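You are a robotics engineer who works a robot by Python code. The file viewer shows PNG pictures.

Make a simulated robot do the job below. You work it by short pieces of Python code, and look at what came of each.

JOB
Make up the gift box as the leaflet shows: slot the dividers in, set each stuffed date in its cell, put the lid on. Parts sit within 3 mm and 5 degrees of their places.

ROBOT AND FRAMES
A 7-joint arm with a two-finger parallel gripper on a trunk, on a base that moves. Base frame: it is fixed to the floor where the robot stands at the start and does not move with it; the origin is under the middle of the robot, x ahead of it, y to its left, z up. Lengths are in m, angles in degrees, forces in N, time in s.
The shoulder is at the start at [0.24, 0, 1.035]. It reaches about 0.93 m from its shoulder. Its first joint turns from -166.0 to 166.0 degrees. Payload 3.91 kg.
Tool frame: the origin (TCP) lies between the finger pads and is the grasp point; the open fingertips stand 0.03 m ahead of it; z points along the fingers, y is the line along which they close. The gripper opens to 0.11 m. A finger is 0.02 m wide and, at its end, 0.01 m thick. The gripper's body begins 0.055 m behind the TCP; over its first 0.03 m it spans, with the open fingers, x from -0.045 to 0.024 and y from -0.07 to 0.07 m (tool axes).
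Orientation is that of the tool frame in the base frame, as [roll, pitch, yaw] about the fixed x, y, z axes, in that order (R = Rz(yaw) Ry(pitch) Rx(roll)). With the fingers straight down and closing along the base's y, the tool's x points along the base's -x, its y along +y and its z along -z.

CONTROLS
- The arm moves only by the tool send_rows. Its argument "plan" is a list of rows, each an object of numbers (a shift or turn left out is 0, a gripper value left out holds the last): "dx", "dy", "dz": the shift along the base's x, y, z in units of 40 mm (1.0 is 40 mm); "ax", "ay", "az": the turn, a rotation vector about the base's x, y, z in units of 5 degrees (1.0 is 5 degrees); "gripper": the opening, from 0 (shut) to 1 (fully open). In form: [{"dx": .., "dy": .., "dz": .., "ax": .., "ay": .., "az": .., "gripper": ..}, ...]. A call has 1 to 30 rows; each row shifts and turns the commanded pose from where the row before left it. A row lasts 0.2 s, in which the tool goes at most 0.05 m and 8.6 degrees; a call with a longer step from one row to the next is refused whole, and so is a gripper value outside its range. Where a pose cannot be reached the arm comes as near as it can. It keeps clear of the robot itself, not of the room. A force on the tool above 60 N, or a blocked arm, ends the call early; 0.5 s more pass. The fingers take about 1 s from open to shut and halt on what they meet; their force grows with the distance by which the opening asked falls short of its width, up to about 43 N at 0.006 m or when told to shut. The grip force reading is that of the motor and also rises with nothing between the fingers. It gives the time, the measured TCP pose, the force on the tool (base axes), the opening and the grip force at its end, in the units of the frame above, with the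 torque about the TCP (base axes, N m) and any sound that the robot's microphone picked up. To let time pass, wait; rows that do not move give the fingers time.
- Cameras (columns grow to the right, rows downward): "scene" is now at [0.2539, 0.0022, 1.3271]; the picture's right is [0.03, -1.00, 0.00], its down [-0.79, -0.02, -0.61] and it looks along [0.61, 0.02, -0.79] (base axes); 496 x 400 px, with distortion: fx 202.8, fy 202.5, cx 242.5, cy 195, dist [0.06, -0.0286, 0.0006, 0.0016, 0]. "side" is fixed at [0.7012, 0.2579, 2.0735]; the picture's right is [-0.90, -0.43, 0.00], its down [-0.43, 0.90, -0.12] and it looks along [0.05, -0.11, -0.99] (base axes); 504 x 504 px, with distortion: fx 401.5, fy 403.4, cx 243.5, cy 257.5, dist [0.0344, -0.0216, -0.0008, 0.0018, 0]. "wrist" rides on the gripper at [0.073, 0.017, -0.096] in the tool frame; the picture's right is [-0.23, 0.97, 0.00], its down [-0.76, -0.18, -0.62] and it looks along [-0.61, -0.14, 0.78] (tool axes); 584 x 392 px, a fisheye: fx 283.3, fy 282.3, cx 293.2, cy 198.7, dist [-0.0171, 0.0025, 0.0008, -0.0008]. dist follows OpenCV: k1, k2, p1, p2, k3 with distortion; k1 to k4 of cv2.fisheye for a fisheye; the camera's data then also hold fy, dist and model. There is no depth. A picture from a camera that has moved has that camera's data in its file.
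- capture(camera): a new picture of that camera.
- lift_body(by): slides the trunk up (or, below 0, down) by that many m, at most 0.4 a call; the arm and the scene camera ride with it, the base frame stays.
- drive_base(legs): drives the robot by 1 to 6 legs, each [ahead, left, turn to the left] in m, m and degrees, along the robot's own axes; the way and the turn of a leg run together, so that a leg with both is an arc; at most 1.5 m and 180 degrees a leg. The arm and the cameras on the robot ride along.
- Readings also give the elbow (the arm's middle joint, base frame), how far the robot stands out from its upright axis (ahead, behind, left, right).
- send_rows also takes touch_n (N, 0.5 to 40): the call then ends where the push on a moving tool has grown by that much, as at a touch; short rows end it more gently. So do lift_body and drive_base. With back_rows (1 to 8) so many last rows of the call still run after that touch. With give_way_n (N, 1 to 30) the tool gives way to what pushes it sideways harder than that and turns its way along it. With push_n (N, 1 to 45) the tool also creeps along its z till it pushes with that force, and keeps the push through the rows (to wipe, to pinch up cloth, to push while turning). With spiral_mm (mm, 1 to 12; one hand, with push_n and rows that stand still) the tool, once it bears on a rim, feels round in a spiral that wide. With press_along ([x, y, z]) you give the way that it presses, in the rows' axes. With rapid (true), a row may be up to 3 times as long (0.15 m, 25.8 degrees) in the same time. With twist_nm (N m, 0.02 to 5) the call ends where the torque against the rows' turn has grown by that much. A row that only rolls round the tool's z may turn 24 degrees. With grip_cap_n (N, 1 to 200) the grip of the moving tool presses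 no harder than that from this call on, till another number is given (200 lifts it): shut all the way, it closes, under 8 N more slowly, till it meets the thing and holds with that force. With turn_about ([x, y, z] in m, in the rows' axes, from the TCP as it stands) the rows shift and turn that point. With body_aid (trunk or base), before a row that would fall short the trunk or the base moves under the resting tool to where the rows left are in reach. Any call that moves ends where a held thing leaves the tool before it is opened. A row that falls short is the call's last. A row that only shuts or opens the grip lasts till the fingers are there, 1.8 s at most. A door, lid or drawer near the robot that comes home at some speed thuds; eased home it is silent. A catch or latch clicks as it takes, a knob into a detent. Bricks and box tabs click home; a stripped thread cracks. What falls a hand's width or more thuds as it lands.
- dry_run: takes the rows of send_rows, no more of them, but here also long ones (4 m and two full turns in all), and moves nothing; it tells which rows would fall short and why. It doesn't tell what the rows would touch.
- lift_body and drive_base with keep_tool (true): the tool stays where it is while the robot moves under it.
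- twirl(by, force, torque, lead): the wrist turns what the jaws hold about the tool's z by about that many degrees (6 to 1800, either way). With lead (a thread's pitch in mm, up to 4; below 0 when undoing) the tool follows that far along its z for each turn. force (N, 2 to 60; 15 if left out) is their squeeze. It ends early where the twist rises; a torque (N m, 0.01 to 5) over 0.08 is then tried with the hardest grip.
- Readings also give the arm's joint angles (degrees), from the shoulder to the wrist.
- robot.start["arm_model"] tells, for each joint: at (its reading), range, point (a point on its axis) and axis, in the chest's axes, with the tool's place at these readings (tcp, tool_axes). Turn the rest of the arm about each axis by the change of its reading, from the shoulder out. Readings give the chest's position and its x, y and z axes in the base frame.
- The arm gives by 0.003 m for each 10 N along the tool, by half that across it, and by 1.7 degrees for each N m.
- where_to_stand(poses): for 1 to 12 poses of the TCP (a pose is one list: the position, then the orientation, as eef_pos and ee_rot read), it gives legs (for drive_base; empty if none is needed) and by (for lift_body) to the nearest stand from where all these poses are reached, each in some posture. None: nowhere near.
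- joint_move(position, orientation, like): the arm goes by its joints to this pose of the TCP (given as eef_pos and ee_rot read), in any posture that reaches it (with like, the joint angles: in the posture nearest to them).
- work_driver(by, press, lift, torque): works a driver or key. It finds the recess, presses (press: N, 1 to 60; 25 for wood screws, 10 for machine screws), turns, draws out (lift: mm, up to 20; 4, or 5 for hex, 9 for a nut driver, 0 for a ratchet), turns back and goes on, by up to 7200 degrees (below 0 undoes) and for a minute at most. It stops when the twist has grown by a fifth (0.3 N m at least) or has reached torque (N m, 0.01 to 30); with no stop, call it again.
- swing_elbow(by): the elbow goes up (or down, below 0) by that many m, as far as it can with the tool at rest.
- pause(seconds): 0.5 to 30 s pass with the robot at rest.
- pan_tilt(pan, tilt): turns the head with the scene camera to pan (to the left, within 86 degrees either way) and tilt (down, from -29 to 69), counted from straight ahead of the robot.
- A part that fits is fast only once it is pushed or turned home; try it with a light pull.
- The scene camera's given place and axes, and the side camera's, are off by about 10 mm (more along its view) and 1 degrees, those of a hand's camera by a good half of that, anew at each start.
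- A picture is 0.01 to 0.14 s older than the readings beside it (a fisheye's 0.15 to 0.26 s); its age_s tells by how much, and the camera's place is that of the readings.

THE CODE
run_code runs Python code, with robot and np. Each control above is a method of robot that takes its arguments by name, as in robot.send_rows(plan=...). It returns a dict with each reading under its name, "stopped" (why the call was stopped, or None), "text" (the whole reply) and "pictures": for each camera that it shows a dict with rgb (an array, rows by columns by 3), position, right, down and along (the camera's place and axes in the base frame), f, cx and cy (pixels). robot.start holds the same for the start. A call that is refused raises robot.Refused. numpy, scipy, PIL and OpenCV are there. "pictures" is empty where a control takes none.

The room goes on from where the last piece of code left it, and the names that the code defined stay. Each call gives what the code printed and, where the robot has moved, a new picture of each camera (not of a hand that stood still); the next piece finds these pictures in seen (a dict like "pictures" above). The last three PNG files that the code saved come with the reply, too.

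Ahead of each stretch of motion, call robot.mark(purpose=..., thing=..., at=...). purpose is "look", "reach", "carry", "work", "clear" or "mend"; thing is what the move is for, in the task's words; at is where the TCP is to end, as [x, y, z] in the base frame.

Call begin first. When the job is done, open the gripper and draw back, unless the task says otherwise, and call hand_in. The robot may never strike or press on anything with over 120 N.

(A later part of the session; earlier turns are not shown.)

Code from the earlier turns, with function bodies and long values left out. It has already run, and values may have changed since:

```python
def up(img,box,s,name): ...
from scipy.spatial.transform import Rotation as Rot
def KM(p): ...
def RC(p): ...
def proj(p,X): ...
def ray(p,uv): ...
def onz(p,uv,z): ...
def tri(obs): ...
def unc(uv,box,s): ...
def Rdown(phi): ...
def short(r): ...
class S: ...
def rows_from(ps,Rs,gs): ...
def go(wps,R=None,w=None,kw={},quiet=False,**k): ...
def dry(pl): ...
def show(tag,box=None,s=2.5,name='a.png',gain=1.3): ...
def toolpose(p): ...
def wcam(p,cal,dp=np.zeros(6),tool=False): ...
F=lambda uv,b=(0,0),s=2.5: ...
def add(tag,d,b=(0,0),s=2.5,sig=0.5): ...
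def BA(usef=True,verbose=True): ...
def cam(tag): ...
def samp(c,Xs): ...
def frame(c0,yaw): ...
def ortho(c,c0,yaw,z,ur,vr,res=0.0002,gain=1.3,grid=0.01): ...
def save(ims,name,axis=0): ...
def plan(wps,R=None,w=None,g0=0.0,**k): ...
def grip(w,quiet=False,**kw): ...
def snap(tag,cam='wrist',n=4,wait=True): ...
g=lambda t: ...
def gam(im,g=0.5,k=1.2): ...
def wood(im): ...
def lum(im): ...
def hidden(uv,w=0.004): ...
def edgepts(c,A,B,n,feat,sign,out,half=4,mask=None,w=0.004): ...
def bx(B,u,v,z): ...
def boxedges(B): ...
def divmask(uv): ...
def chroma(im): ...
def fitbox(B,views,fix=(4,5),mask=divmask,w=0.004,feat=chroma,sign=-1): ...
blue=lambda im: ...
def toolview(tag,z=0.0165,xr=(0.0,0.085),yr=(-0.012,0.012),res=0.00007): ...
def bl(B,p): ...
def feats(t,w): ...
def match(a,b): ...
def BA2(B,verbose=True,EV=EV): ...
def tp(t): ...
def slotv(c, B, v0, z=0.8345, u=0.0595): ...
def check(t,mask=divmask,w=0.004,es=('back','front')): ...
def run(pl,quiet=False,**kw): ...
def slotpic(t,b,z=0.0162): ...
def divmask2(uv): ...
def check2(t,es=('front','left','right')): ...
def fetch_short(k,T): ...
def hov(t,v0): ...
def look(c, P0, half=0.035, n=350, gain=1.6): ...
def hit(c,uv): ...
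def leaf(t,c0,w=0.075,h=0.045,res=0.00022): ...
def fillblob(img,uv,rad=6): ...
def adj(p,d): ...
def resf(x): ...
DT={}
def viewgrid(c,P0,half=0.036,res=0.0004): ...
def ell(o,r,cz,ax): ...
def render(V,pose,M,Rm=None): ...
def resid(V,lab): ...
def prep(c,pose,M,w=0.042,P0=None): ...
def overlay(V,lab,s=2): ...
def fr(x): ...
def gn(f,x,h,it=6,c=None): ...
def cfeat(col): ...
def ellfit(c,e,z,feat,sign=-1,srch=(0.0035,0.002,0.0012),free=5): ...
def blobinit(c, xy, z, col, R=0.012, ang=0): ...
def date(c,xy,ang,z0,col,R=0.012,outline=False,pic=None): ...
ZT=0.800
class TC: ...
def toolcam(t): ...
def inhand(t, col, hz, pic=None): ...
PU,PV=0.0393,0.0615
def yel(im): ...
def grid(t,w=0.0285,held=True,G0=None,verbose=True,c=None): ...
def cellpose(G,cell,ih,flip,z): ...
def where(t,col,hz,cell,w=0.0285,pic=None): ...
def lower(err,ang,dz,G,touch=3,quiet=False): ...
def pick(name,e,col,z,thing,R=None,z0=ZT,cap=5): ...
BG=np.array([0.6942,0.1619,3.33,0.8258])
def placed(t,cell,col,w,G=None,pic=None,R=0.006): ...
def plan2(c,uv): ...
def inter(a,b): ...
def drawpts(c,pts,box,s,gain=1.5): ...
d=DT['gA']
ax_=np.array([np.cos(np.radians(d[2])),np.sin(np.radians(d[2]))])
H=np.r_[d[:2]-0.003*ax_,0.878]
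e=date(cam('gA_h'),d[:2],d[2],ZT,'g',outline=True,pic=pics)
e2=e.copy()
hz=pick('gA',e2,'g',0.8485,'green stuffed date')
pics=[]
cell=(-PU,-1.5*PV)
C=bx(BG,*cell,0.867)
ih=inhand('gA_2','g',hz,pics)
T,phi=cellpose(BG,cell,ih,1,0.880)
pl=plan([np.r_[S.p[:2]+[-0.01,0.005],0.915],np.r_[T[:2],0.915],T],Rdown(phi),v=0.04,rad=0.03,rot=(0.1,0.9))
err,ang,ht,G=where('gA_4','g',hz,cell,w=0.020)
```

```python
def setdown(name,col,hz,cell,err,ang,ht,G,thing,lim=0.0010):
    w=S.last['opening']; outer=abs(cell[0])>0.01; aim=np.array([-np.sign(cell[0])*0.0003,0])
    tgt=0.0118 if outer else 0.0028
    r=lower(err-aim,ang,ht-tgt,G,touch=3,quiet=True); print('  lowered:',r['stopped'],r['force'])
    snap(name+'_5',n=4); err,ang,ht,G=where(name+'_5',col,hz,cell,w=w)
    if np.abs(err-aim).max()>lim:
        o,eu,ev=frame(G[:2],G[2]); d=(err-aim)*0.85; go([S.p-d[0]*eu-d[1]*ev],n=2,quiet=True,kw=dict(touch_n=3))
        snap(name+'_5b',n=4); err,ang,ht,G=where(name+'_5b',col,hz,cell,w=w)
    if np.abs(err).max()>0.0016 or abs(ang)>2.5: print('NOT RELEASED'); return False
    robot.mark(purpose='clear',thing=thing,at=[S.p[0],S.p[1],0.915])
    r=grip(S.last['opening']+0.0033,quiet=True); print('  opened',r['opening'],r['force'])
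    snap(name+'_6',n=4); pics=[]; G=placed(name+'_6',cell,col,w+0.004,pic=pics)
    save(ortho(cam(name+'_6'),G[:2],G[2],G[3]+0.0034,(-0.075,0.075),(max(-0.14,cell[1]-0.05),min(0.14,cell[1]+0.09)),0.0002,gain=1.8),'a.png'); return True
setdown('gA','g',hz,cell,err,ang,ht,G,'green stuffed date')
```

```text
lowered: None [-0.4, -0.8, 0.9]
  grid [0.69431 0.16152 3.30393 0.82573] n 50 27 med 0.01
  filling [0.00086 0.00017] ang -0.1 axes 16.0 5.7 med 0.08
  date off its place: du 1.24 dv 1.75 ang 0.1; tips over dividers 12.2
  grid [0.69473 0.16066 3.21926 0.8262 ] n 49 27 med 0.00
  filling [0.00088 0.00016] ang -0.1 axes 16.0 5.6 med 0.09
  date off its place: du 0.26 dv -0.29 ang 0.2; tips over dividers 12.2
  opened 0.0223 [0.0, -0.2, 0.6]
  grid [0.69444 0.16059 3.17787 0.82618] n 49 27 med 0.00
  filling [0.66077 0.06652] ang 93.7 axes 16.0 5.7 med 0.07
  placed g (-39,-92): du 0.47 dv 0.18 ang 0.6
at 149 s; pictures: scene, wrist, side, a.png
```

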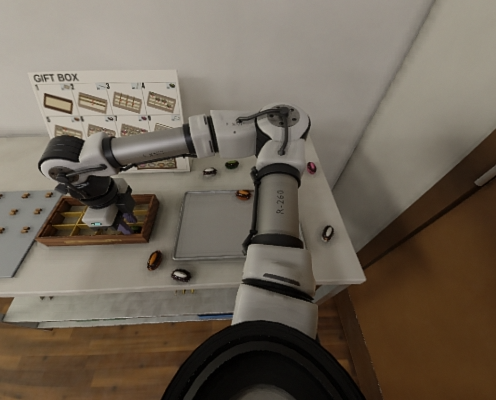

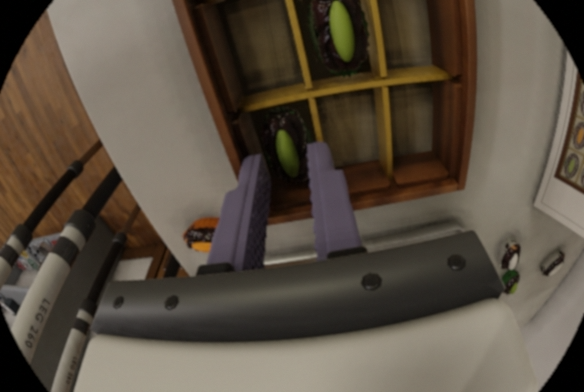

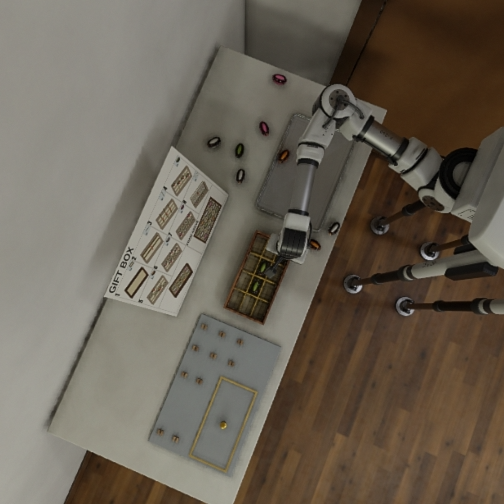

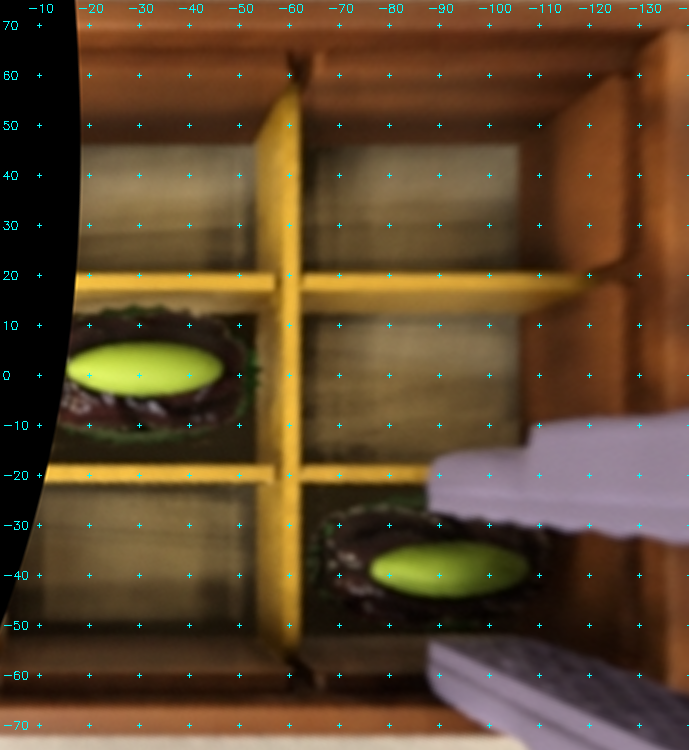

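```python
HP=np.array([[x,y,z] for x in(-0.045,0.024) for y in(-0.07,0,0.07) for z in(-0.055,-0.10)]+[[x,y,z] for x in(0.07,0.108) for y in(0,0.04) for z in(-0.085,-0.125)]+[[x,y,0.05] for x in(-.025,.025) for y in(-.03,.03)]+[[0.07*np.cos(a),0.07*np.sin(a),-0.17] for a in np.arange(0,6.2,0.5)])
def clear(pl):
    o,eu,ev=frame((0.9031,-0.0385),3.4); best=9;bw=9
    for p,R in zip(pl[0],pl[1]):
        q=p+R.apply(HP); u=(q-o)@eu; v=(q-o)@ev; dn=np.maximum((0.53*(q[:,2]-0.80)-u)/1.13,0); d=np.sqrt(dn**2+np.minimum(v,0)**2+np.maximum(q[:,2]-1.075,0)**2); best=min(best,d.min())
        bw=min(bw,(-(q-np.array([1.199,-0.76,0]))@eu).min())
    return round(best,3),round(bw,3)
def safe(pl):
    t=robot.dry_run(plan=rows_from(*[x[:30] for x in pl]))['text']; c=clear(pl); print('  path',len(pl[0]),'rows;',t,'; clear of leaflet, wall',c)
    assert t.startswith('every row') and min(c)>0.018
    return pl
NAME=dict(g='green stuffed date',o='orange stuffed date',w='white stuffed date',p='pink stuffed date')
def reach(k,via=[],z0=ZT,yaw=None):
    col=k[0]; d=DT[k]; yaw=d[2] if yaw is None else yaw
    robot.mark(purpose='reach',thing=NAME[col],at=[d[0],d[1],z0+0.048])
    r=run(safe(plan([np.r_[S.p[:2],0.915]]+via+[[d[0],d[1],0.915],[d[0],d[1],z0+0.078]],Rdown(yaw),0.038,g0=0.4,v=0.04,rad=0.03,rot=(0.15,0.92))),quiet=True)
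    assert not r['stopped'],r['stopped']
    snap(k+'_h',n=4); pics=[]; e=date(cam(k+'_h'),d[:2],yaw,z0,col,outline=True,pic=pics); print('  at',tp(k+'_h')[0],S.p,r['joint angles']); save(pics,'b.png'); return e
def carry(k,hz,cell,via=[]):
    col=k[0]; w=S.last['opening']; pics=[]; ih=inhand(k+'_1',col,hz,pics); save(pics,'c.png')
    assert 0.0185<w<0.0235,w
    outer=abs(cell[0])>0.01
    T,phi=cellpose(BG,(cell[0]-np.sign(cell[0])*0.0005,cell[1]),ih,1,0.880 if outer else 0.872)
    robot.mark(purpose='carry',thing=NAME[col],at=[T[0],T[1],0.868 if outer else 0.859])
    r=run(safe(plan([np.r_[S.p[:2],0.915]]+via+[np.r_[T[:2],0.915],T],Rdown(phi),v=0.04,rad=0.03,rot=(0.12,0.88))),quiet=True)
    assert not r['stopped'],r['stopped']
    snap(k+'_4',n=4); print('  opening',S.last['opening']); return where(k+'_4',col,hz,cell,w=w)
BG=np.array([0.6941,0.1609,3.25,0.8259])
for k,t in dict(gB='gA_h',wB='gA_h',wC='gA_h',pA='wB0',wA='wB0',oA='wB0',oB='gD_h').items():
    print(k,DT[k]); date(cam(t),DT[k][:2],DT[k][2],ZT,k[0])
e=reach('gB')
```

```text
gB [  0.9306  -0.1825 103.3963]
  filling [ 0.93041 -0.17985] ang 108.6 axes 16.5 6.6 med 0.32
wB [ 1.0194 -0.1722 54.6814]
  filling [ 1.01785 -0.16793] ang 55.2 axes 15.5 6.3 med 0.19
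wC [  0.8911  -0.1084 103.1359]
  filling [ 0.88967 -0.10597] ang 115.9 axes 17.5 6.1 med 0.22
pA [ 0.9197 -0.46    4.3289]
  filling [ 0.92012 -0.45606] ang 5.7 axes 16.5 6.1 med 0.16
wA [  0.6664  -0.4541 147.6514]
  filling [ 0.66974 -0.45372] ang 150.8 axes 16.1 5.8 med 0.09
oA [ 0.7931 -0.2254 80.8865]
  filling [ 0.79423 -0.2222 ] ang 78.9 axes 14.7 5.9 med 0.35
oB [  0.581   -0.0069 167.7094]
  filling [ 0.58413 -0.00794] ang 169.2 axes 15.1 6.0 med 0.04
  path 13 rows; every row is in reach ; clear of leaflet, wall (np.float64(0.052), np.float64(0.157))
  filling [ 0.93004 -0.17918] ang 102.9 axes 16.0 5.9 med 0.10
  outline [ 0.93026 -0.17916] ang 102.8 axes 24.8 14.0 med 0.24
  at [ 0.9305 -0.1802  0.8768] [ 0.9306 -0.1825  0.878 ] [36.5, 94.2, -88.0, 85.7, -86.0, 92.5, -53.6]
at 152 s; pictures: scene, wrist, side, b.png
```

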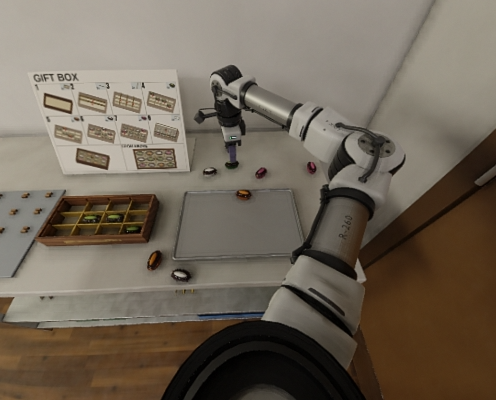

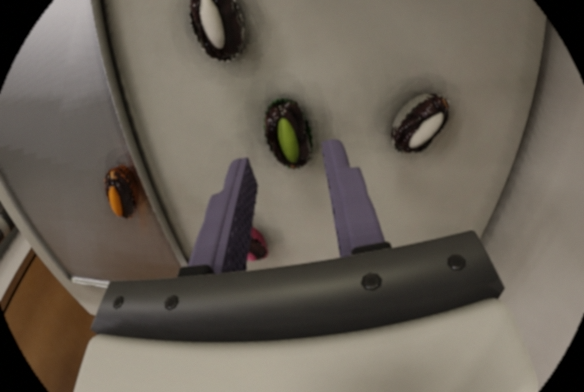

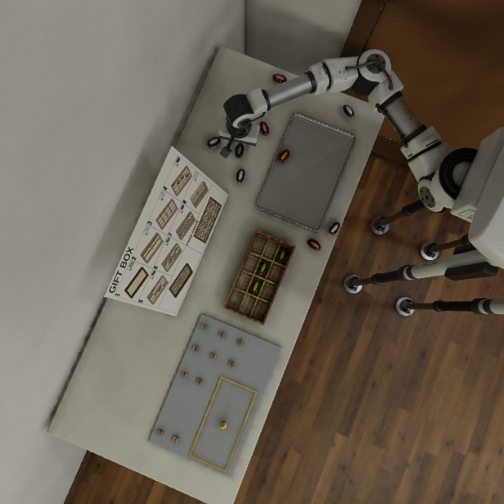

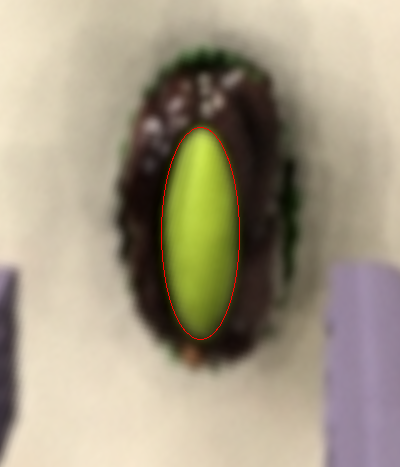

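```python
for k in ['wC','wB']:
    e_=date(cam('gB_h'),DT[k][:2],DT[k][2],ZT,'w'); DT[k]=e_[:3].copy()
hz=pick('gB',e,'g',0.8483,NAME['g']); cell=(PU,1.5*PV)
res_=carry('gB',hz,cell,via=[[0.82,-0.06,0.915]])
setdown('gB','g',hz,cell,*res_,NAME['g'])
```

```text
filling [ 0.89044 -0.10627] ang 104.6 axes 15.2 5.6 med 0.10
  filling [ 1.0177  -0.16794] ang 54.8 axes 16.0 6.4 med 0.16
  grip: opening 0.0192 force 6.4 z 0.8482 [0.11, 0.24, 0.62]
  filling [0.00005 0.00018] ang 1.1 axes 16.0 5.7 med 0.10
  path 17 rows; every row is in reach ; clear of leaflet, wall (np.float64(0.044), np.float64(0.158))
Traceback (most recent call last):
  File "code59", line 5, in <module>
    res_=carry('gB',hz,cell,via=[[0.82,-0.06,0.915]])
  File "code58", line 27, in carry
    assert not r['stopped'],r['stopped']
           ^^^^^^^^^^^^^^^^
AssertionError: stopped in row 3: the held thing left the tool; the commanded pose is now the measured one
at 158 s; pictures: scene, wrist, side, c.png
```

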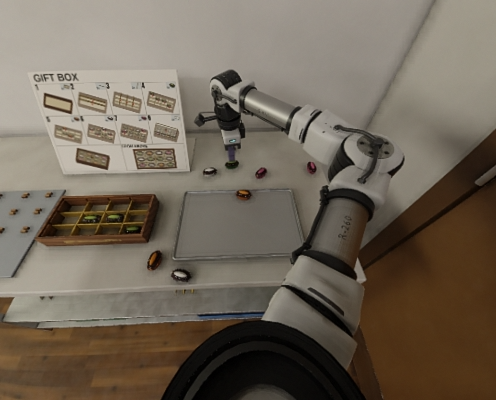

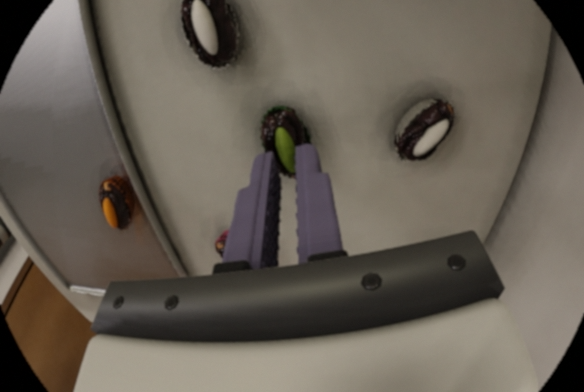

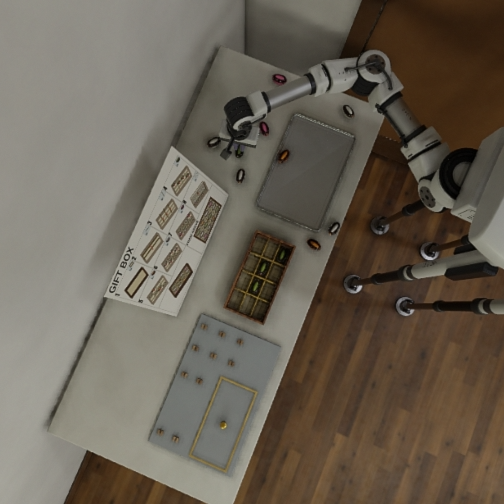

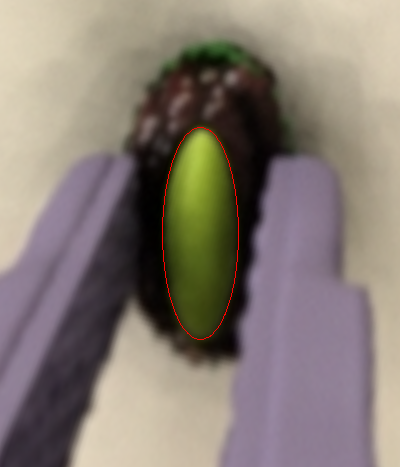

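```python
print(S.last['text']); S.R=Rdown(S.last['ee_rot'][2])
robot.mark(purpose='mend',thing=NAME['g'],at=[0.930,-0.179,0.8458])
r=grip(0.038,quiet=True)
snap('gB_h',n=4); pics=[]; e=date(cam('gB_h'),DT['gB'][:2],DT['gB'][2],ZT,'g',outline=True,pic=pics); print(tp('gB_h')[0],S.p); save(pics,'b.png')
def pick(name,e,col,thing,z0=ZT,mark=True):
    zt=z0+0.0458
    a,_=tp(name+'_h'); G=np.r_[e[:2]+0.6*(S.p-a)[:2],zt+0.0006]
    if mark: robot.mark(purpose='reach',thing=thing,at=G.tolist())
    r=go([np.r_[G[:2],G[2]+0.6*(S.p[2]-G[2])],G],Rdown(e[2]),v=0.012,rad=0.005,rot=(0,0.5),quiet=True)
    for i in range(2):
        snap(name+'_0',n=1); a,_=tp(name+'_0'); dz=a[2]-zt; print('  height off %.1f mm'%(dz*1e3),S.last['eef_pos'][2],S.p[2].round(4))
        if abs(dz)<0.00085: break
        go([S.p-[0,0,0.8*dz]],n=1,quiet=True)
    r=grip(0,quiet=True,grip_cap_n=5); snap(name+'_1',n=3); a,_=tp(name+'_1'); w=S.last['opening']
    hz=np.interp(w,[0.0192,0.0197,0.0216,0.022],[0.0481,0.0476,0.0453,0.0446]); hz=0.5*(hz+a[2]-z0)
    print('  grip: opening',w,'force',S.last['grip_force'],'z',a[2].round(4),'hz',round(hz,4)); return hz
```

```text
time_s: 157.4
eef_pos: [0.93, -0.1791, 0.8659]
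ee_rot: [179.6, 0.2, 102.7]
force: [-0.5, -1.0, -0.3]
moment: [0.02, 0.0, 0.0]
opening: 0.0109
grip_force: 0.1
joint angles: [36.6, 93.7, -88.9, 86.3, -86.8, 91.2, -52.7]
elbow: [0.6702, -0.4312, 1.0572]
joints allow a turn about the tool's z of: [220.0, -110.0]
trunk travel left (down, up): [-0.551, 0.131]
robot x, y, heading: [0.1193, -0.2473, 0.2]
stands out: [0.87, 0.34, 0.34, 0.34]
chest position: [0.2596, -0.2479, 1.036]
chest axes: [[1.0, 0.0034, 0.0003], [-0.0034, 1.0, 0.0], [-0.0003, 0.0, 1.0]]
head pan, tilt: [1.5, 52.4]
stopped in row 3: the held thing left the tool; the commanded pose is now the measured one
  filling [ 0.92983 -0.1791 ] ang 105.3 axes 16.0 5.8 med 0.10
  outline [ 0.93005 -0.17926] ang 105.4 axes 25.0 14.0 med 0.26
[ 0.9304 -0.1793  0.8661] [ 0.93   -0.1791  0.8659]
at 159 s; pictures: scene, wrist, side, b.png
```

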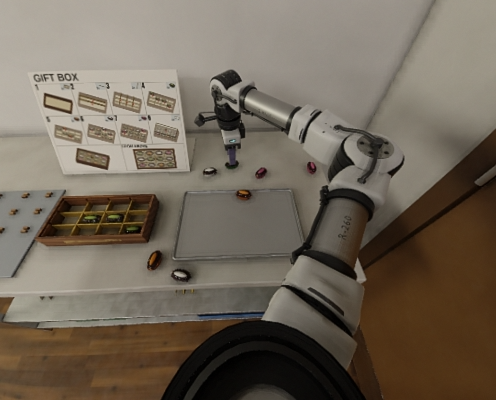

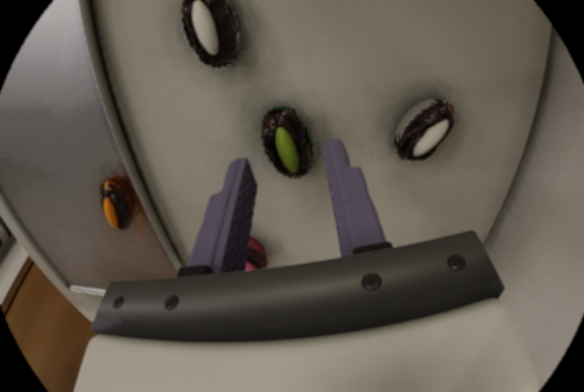

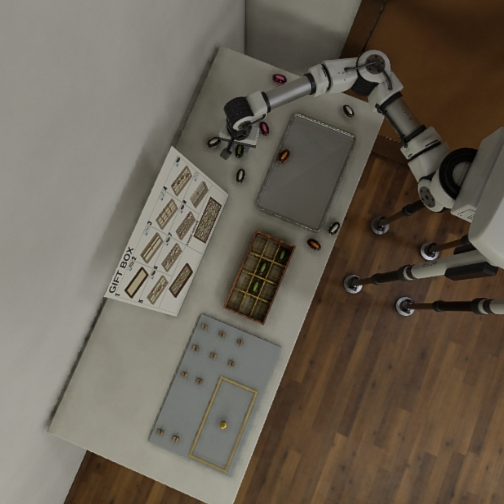

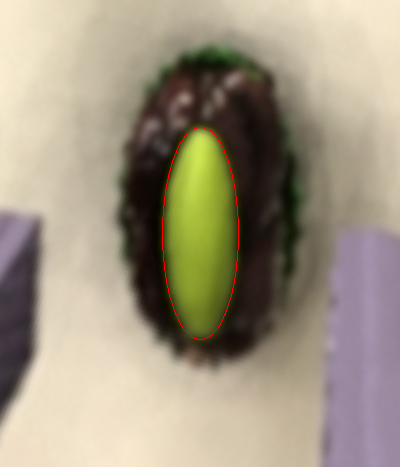

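```python
S.R=Rot.from_euler('xyz',[179.6,0.2,102.7],degrees=True)
hz=pick('gB',e,'g',NAME['g'],mark=False); print(S.last['ee_rot'])
```

```text
height off 2.0 mm 0.8474 0.8464
  height off -0.6 mm 0.8454 0.8448
  grip: opening 0.0207 force 6.1 z 0.8452 hz 0.0458
[-179.8, 0.1, 105.2]
at 164 s; pictures: scene, wrist, side
```

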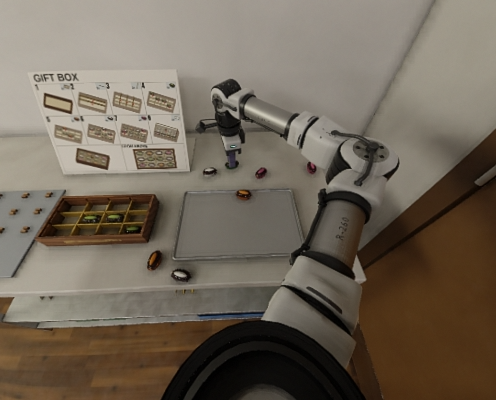

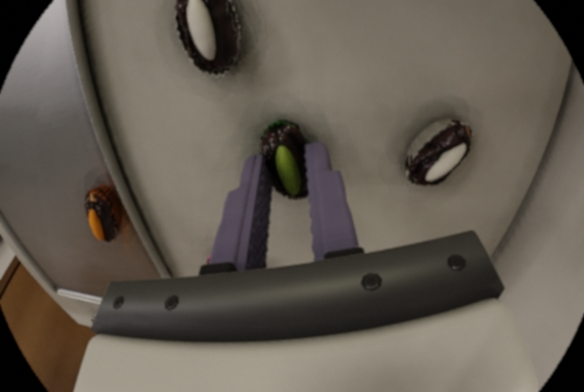

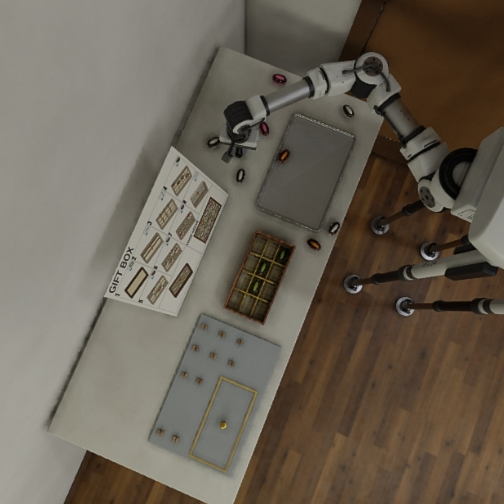

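```python
def carry(k,hz,cell,via=[]):
    col=k[0]; w=S.last['opening']; pics=[]; ih=inhand(k+'_1',col,hz,pics); save(pics,'c.png')
    assert 0.0202<w<0.0235,w
    outer=abs(cell[0])>0.01
    T,phi=cellpose(BG,(cell[0]-np.sign(cell[0])*0.0007,cell[1]),ih,1,0.880 if outer else 0.872)
    robot.mark(purpose='carry',thing=NAME[col],at=[T[0],T[1],0.868 if outer else 0.859])
    r=run(safe(plan([np.r_[S.p[:2],0.915]]+via+[np.r_[T[:2],0.915],T],Rdown(phi),v=0.032,rad=0.03,rot=(0.12,0.88))),quiet=True)
    assert not r['stopped'],r['stopped']
    snap(k+'_4',n=4); print('  opening',S.last['opening']); return where(k+'_4',col,hz,cell,w=w)
def setdown(name,col,hz,cell,err,ang,ht,G,thing,lim=0.0010):
    w=S.last['opening']; outer=abs(cell[0])>0.01; aim=np.array([-np.sign(cell[0])*0.0006,0])
    tgt=0.0118 if outer else 0.0028
    r=lower(err-aim,ang,ht-tgt,G,touch=3,quiet=True); print('  lowered:',r['stopped'],r['force'])
    snap(name+'_5',n=4); err,ang,ht,G=where(name+'_5',col,hz,cell,w=w)
    if np.abs(err-aim).max()>lim or ht-tgt>0.003:
        o,eu,ev=frame(G[:2],G[2]); d=(err-aim)*0.8; go([S.p-d[0]*eu-d[1]*ev-[0,0,max(0,ht-tgt-0.001)]],n=2,quiet=True,kw=dict(touch_n=3))
        snap(name+'_5b',n=4); err,ang,ht,G=where(name+'_5b',col,hz,cell,w=w)
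    if np.linalg.norm(err)>0.0017 or abs(ang)>2.5 or ht-tgt>0.004: print('NOT RELEASED'); return False
    robot.mark(purpose='clear',thing=thing,at=[S.p[0],S.p[1],0.915])
    r=grip(S.last['opening']+0.0033,quiet=True); print('  opened',r['opening'],r['force'])
    snap(name+'_6',n=4); pics=[]; G=placed(name+'_6',cell,col,w+0.004,pic=pics)
    save(ortho(cam(name+'_6'),G[:2],G[2],G[3]+0.0034,(-0.075,0.075),(max(-0.14,cell[1]-0.06),min(0.14,cell[1]+0.09)),0.0002,gain=1.8),'a.png'); return True
res_=carry('gB',hz,cell,via=[[0.82,-0.06,0.915]])
setdown('gB','g',hz,cell,*res_,NAME['g'])
```

```text
filling [-0.00052  0.00012] ang 0.4 axes 16.0 5.7 med 0.10
  path 20 rows; every row is in reach ; clear of leaflet, wall (np.float64(0.044), np.float64(0.157))
  opening 0.0207
  grid [0.69269 0.159   3.13905 0.8249 ] n 35 13 med 0.05
  filling [-0.00049  0.00022] ang -0.3 axes 15.9 5.7 med 0.09
  date off its place: du 0.87 dv 1.77 ang -0.4; tips over dividers 25.1
  lowered: None [-0.1, 0.2, 3.1]
  grid [0.69247 0.15865 3.26429 0.82551] n 34 13 med 0.09
  filling [-0.00051  0.0002 ] ang -0.0 axes 15.9 5.6 med 0.08
  date off its place: du 0.19 dv 0.31 ang -0.2; tips over dividers 12.6
  opened 0.0237 [-0.7, 0.6, 2.3]
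  grid [0.69236 0.1592  2.9378  0.82531] n 35 15 med 0.05
  filling [0.72579 0.25316] ang 93.2 axes 15.9 5.6 med 0.09
  placed g (39,92): du -1.09 dv -0.12 ang 0.2
at 172 s; pictures: scene, wrist, side, c.png, a.png
```

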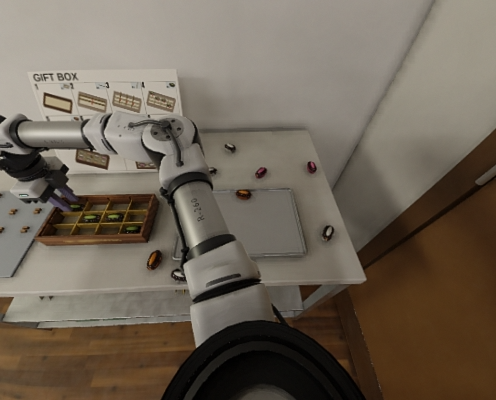

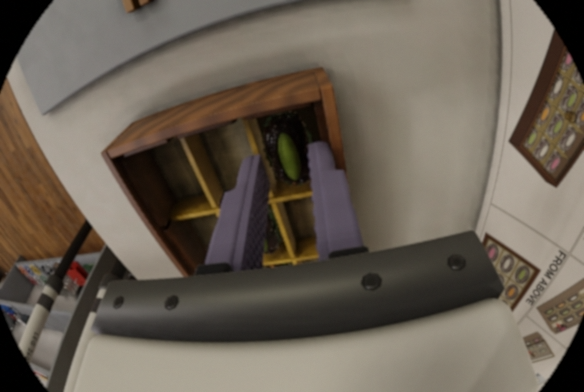

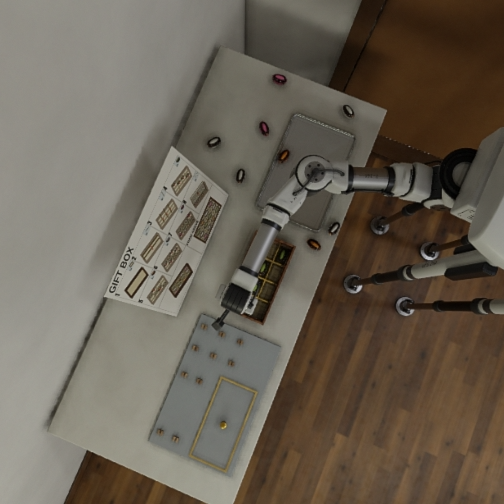

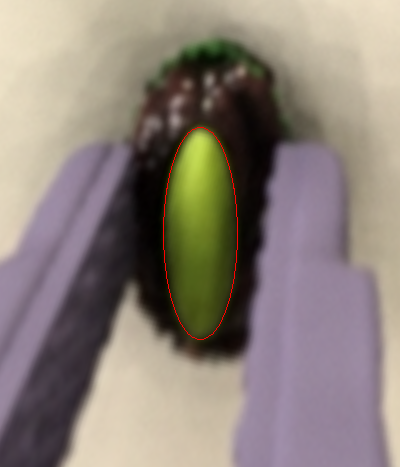

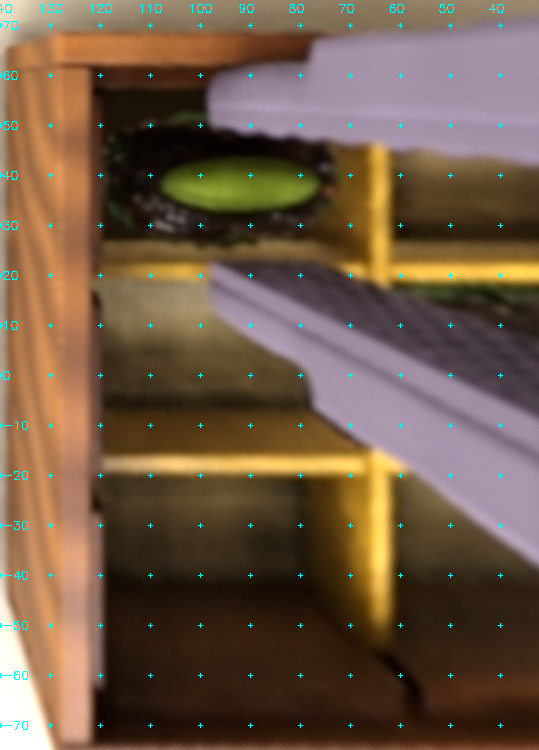

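```python
ims=[look(cam(t),[0.80,-0.222,0.812],half=0.045,n=460) for t in ['wB0','gB_h','gB_1']]; save(ims,'b.png',1)
# height of the date on the tray: the plane on which two views agree
for dz in(-0.002,0,0.002,0.004,0.006):
    print(dz); 
    for t in['wB0','gB_h','gB_1']: date(cam(t),DT['oA'][:2],DT['oA'][2],ZT+dz,'o')
save([np.concatenate([ortho(cam(t),(0.81,-0.18),3.4,z,(-0.03,0.03),(-0.09,0.09),0.0003,gain=1.5) for z in(0.803,0.808,0.813,0.818)],0) for t in['wB0','gB_h']],'a.png',1)
```

```text
-0.002
  filling [ 0.79461 -0.21969] ang 78.4 axes 14.9 5.9 med 0.29
  filling [ 0.78597 -0.2292 ] ang 75.9 axes 17.2 6.8 med 0.32
  filling [ 0.78565 -0.2298 ] ang 74.4 axes 17.5 6.7 med 0.26
0
  filling [ 0.79423 -0.2222 ] ang 78.9 axes 14.7 5.9 med 0.35
  filling [ 0.78795 -0.22759] ang 76.7 axes 16.6 6.8 med 0.27
  filling [ 0.78808 -0.22777] ang 74.9 axes 17.4 6.7 med 0.27
0.002
  filling [ 0.79367 -0.22469] ang 78.4 axes 14.4 5.7 med 0.22
  filling [ 0.79002 -0.22575] ang 76.1 axes 16.5 6.5 med 0.27
  filling [ 0.79028 -0.22575] ang 74.3 axes 17.1 6.4 med 0.29
0.004
  filling [ 0.79329 -0.22706] ang 78.9 axes 14.4 5.7 med 0.31
  filling [ 0.79196 -0.22383] ang 74.6 axes 16.4 6.3 med 0.22
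  filling [ 0.7926  -0.22361] ang 74.1 axes 16.8 6.3 med 0.26
0.006
  filling [ 0.79285 -0.22945] ang 79.2 axes 14.3 5.6 med 0.32
  filling [ 0.79399 -0.22201] ang 74.6 axes 16.2 6.2 med 0.28
  filling [ 0.79496 -0.22145] ang 74.1 axes 16.6 6.2 med 0.24
at 172 s; pictures: b.png, a.png
```

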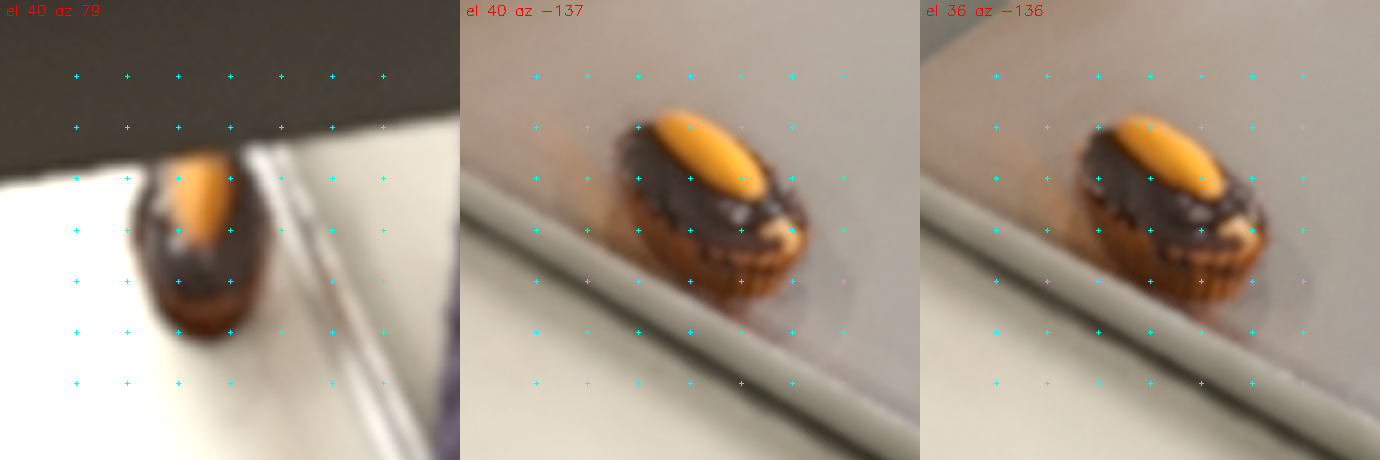

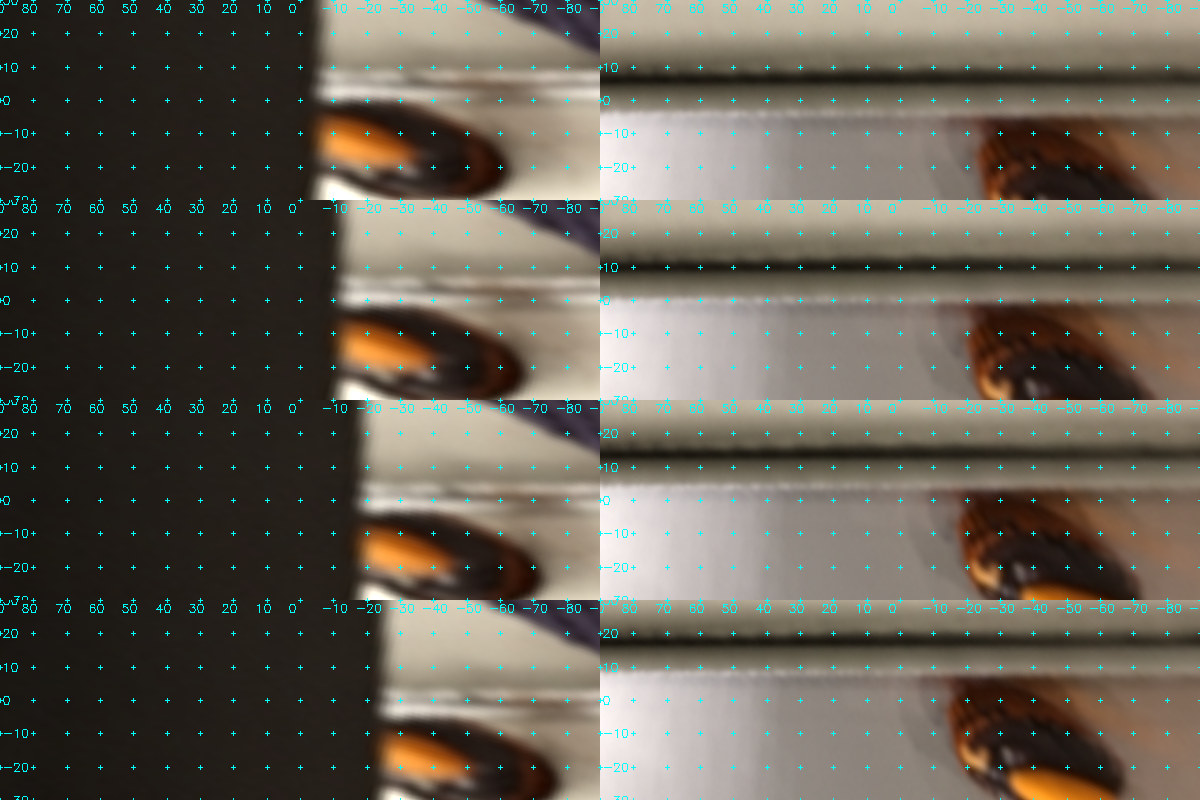

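```python
BG=np.array([0.6937,0.1604,3.22,0.8257])
DT['oB']=np.array([0.583,-0.0075,168.8])
e=reach('oB'); hz=pick('oB',e,'o',NAME['o'])
```

```text
path 16 rows; every row is in reach ; clear of leaflet, wall (np.float64(0.126), np.float64(0.342))
  filling [ 0.5835  -0.00751] ang 170.2 axes 15.9 5.8 med 0.09
  outline [ 0.58322 -0.00766] ang 170.3 axes 25.1 14.0 med 0.19
  at [ 0.5833 -0.0082  0.8789] [ 0.583  -0.0075  0.878 ] [21.9, 92.8, -82.6, 136.9, -82.7, 93.2, -53.4]
  height off 1.4 mm 0.8474 0.8464
  height off -0.8 mm 0.8446 0.8453
  grip: opening 0.0207 force 8.2 z 0.8453 hz 0.0459
at 182 s; pictures: scene, wrist, side, b.png
```

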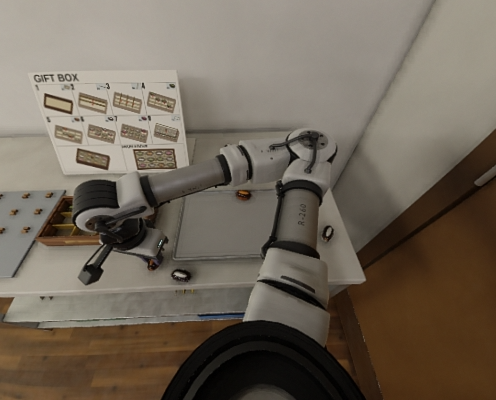

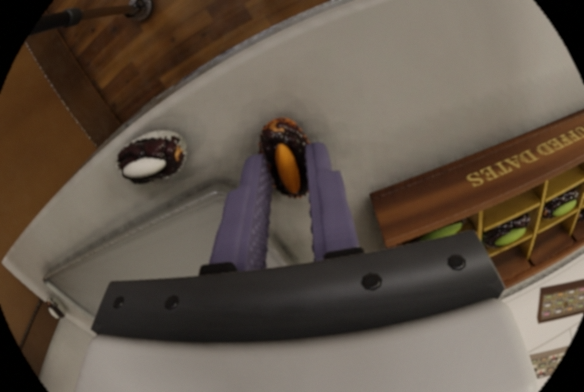

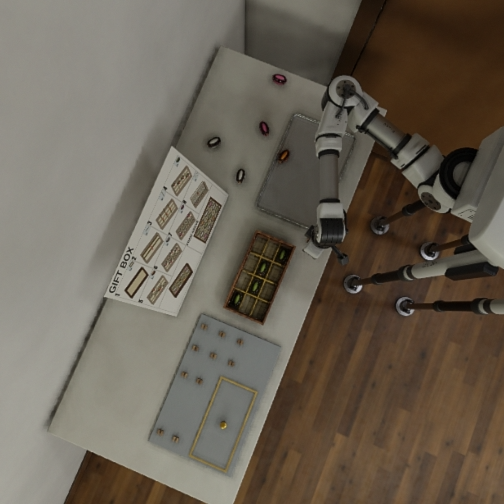

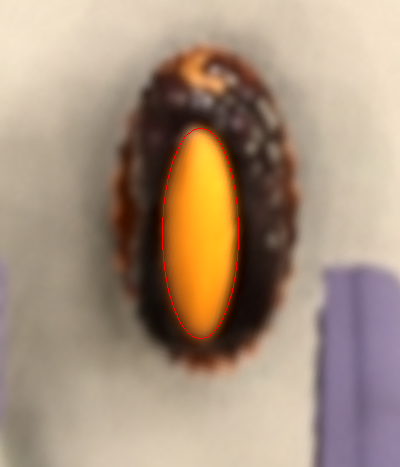

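```python
def setdown(name,col,hz,cell,err,ang,ht,G,thing,lim=0.0011):
    w=S.last['opening']; outer=abs(cell[0])>0.01; aim=np.array([-np.sign(cell[0])*0.0005,0])
    tgt=0.0125 if outer else 0.0032
    r=lower((err-aim)*0.85,ang,ht-tgt,G,touch=3,quiet=True); print('  lowered:',r['stopped'],r['force'])
    snap(name+'_5',n=4); err,ang,ht,G=where(name+'_5',col,hz,cell,w=w)
    if np.abs(err-aim).max()>lim or ht-tgt>0.003:
        o,eu,ev=frame(G[:2],G[2]); d=(err-aim)*0.75; go([S.p-d[0]*eu-d[1]*ev-[0,0,max(0,ht-tgt-0.001)]],n=2,quiet=True,kw=dict(touch_n=3))
        snap(name+'_5b',n=4); err,ang,ht,G=where(name+'_5b',col,hz,cell,w=w)
    if np.linalg.norm(err)>0.0017 or abs(ang)>2.5 or ht-tgt>0.004: print('NOT RELEASED'); return False
    robot.mark(purpose='clear',thing=thing,at=[S.p[0],S.p[1],0.915])
    r=grip(S.last['opening']+0.0033,quiet=True); print('  opened',r['opening'],r['force'])
    snap(name+'_6',n=4); pics=[]; G=placed(name+'_6',cell,col,w+0.004,pic=pics)
    save(ortho(cam(name+'_6'),G[:2],G[2],G[3]+0.0034,(-0.075,0.075),(max(-0.14,cell[1]-0.06),min(0.14,cell[1]+0.09)),0.0002,gain=1.8),'a.png'); return True
cell=(-PU,-PV/2)
res_=carry('oB',hz,cell)
setdown('oB','o',hz,cell,*res_,NAME['o'])
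```

```text
filling [ 0.00053 -0.00007] ang 0.2 axes 15.9 5.7 med 0.09
  path 17 rows; every row is in reach ; clear of leaflet, wall (np.float64(0.196), np.float64(0.418))
Traceback (most recent call last):
  File "code65", line 16, in <module>
    res_=carry('oB',hz,cell)
  File "code62", line 9, in carry
    assert not r['stopped'],r['stopped']
           ^^^^^^^^^^^^^^^^
AssertionError: stopped in row 6: the held thing left the tool; the commanded pose is now the measured one
at 184 s; pictures: scene, wrist, side, c.png
```

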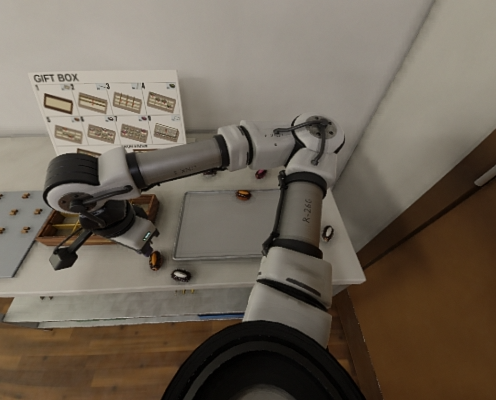

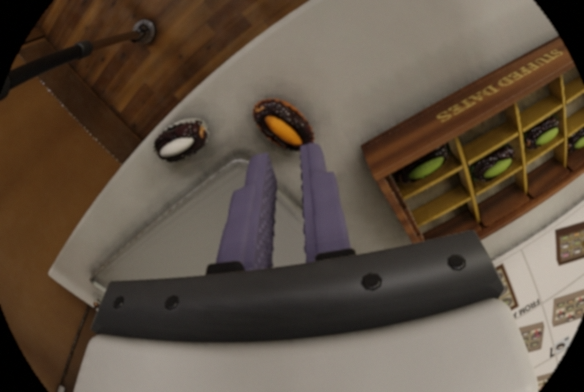

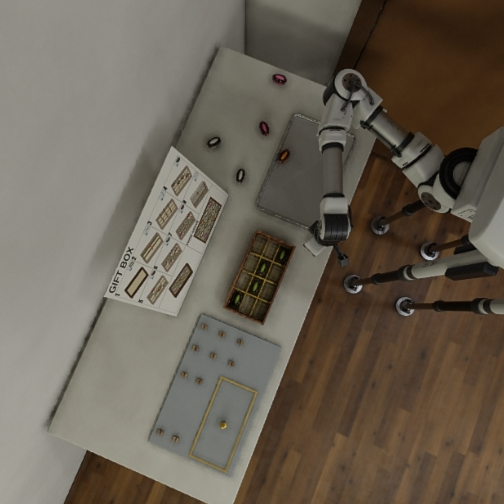

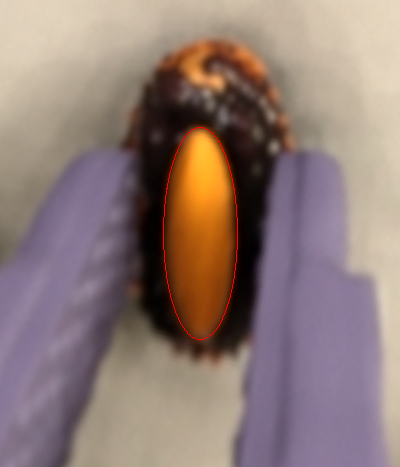

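```python
print(S.last['text'])
snap('oB_h',n=4); pics=[]
for a0 in(170,190):
    e=date(cam('oB_h'),DT['oB'][:2],a0,ZT,'o',R=0.02,outline=True,pic=pics)
print(tp('oB_h')[0],S.p); save(pics,'b.png',1)
```

```text
time_s: 184.0
eef_pos: [0.5853, -0.0052, 0.8966]
ee_rot: [180.0, 0.0, 160.1]
force: [0.4, -0.7, -0.5]
moment: [0.03, -0.03, -0.04]
opening: 0.0125
grip_force: 0.0
joint angles: [21.7, 95.0, -80.0, 136.0, -79.3, 93.3, -44.8]
elbow: [0.7038, -0.3442, 1.0743]
joints allow a turn about the tool's z of: [220.0, -130.0]
trunk travel left (down, up): [-0.552, 0.13]
robot x, y, heading: [0.1193, -0.2474, 0.2]
stands out: [0.654, 0.34, 0.34, 0.34]
chest position: [0.2604, -0.2474, 1.0376]
chest axes: [[1.0, 0.0034, 0.0001], [-0.0034, 1.0, 0.0], [-0.0001, 0.0, 1.0]]
head pan, tilt: [1.5, 52.4]
stopped in row 6: the held thing left the tool; the commanded pose is now the measured one
  filling [ 0.58399 -0.00928] ang 194.3 axes 16.2 6.0 med 0.11
  outline [ 0.58331 -0.00938] ang 196.6 axes 24.4 13.8 med 0.22
  filling [ 0.58401 -0.00926] ang 194.2 axes 16.2 6.0 med 0.10
  outline [ 0.58323 -0.00941] ang 196.7 axes 24.3 13.8 med 0.21
[ 0.5848 -0.0055  0.897 ] [ 0.5853 -0.0052  0.8966]
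at 186 s; pictures: scene, wrist, side, b.png
```

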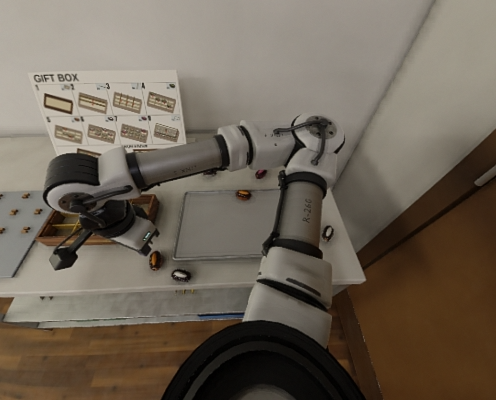

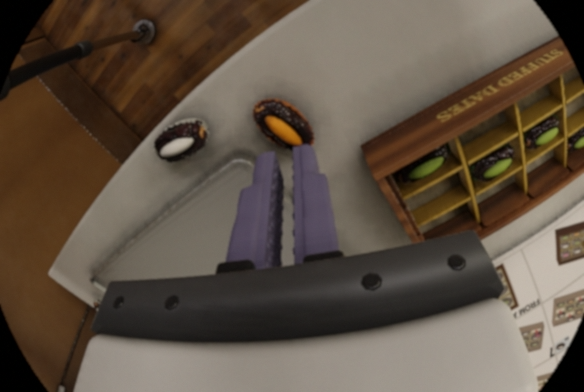

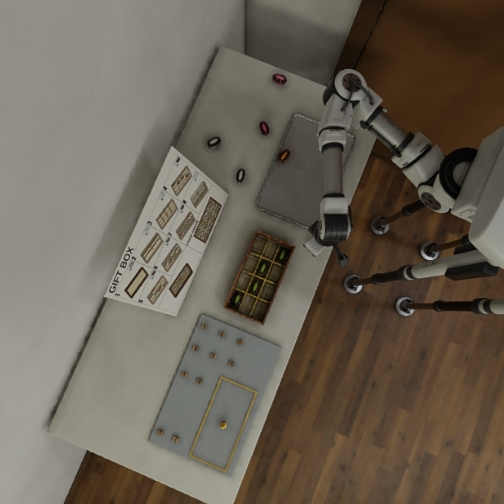

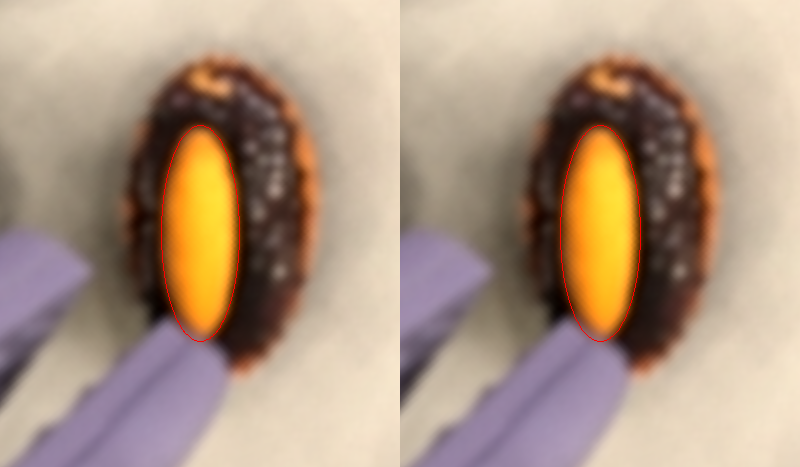

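```python
robot.mark(purpose='mend',thing=NAME['o'],at=[0.5835,-0.0093,0.8445])
r=go([[0.5836,-0.0093,0.866]],Rdown(195),0.0246,v=0.015,quiet=True)
snap('oB_h',n=4); pics=[]; e=date(cam('oB_h'),[0.5835,-0.0093],195,ZT,'o',outline=True,pic=pics); print(tp('oB_h')[0],S.p,S.last['opening'])
def pick(name,e,col,thing,z0=ZT,mark=True):
    a,_=tp(name+'_h'); G=np.r_[e[:2]+0.8*(S.p-a)[:2],z0+0.0445]
    if mark: robot.mark(purpose='reach',thing=thing,at=G.tolist())
    Rn=Rdown(e[2]); z=S.p[2]
    zs=list(np.linspace(z,z0+0.0485,5)[1:])+list(z0+np.array([0.047,0.0458,0.0446,0.0434,0.0422,0.041]))
    fr=np.clip((np.arange(len(zs))+1)/2,0,1); rv=(Rn*S.R.inv()).as_rotvec()
    r=run((np.array([np.r_[S.p[:2]+(G-S.p)[:2]*f,zz] for f,zz in zip(fr,zs)]),[Rot.from_rotvec(rv*f)*S.R for f in fr],[S.g]*len(zs)),quiet=True,touch_n=2.5)
    snap(name+'_0',n=2); a,_=tp(name+'_0'); print('  ',(r['stopped'] or 'no touch')[:20],'z',a[2].round(4),S.last['mean force'],S.last['opening']); inhand(name+'_0',col,a[2]-z0)
    r=grip(0,quiet=True,grip_cap_n=5); snap(name+'_1',n=3); a,_=tp(name+'_1'); w=S.last['opening']
    print('  grip: opening',w,'force',S.last['grip_force'],'z',a[2].round(4),S.last['mean force']); return a[2]-z0
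hz=pick('oB',e,'o',NAME['o'],mark=False); inhand('oB_1','o',hz,pics); save(pics,'b.png',1)
```

```text
filling [ 0.58313 -0.00995] ang 194.8 axes 15.9 5.8 med 0.08
  outline [ 0.58291 -0.01047] ang 194.7 axes 24.7 13.9 med 0.20
[ 0.5832 -0.0105  0.8662] [ 0.5836 -0.0093  0.866 ] 0.0242
   stopped in row 9: th z 0.8445 [-0.15, -0.32, 0.3] 0.0242
  filling [-0.00087  0.00036] ang -0.1 axes 16.0 5.6 med 0.11
  grip: opening 0.021 force 16.8 z 0.8448 [-0.52, -0.45, 2.1]
  filling [-0.00049 -0.00021] ang 1.8 axes 15.8 5.6 med 0.09
at 193 s; pictures: scene, wrist, side, b.png
```

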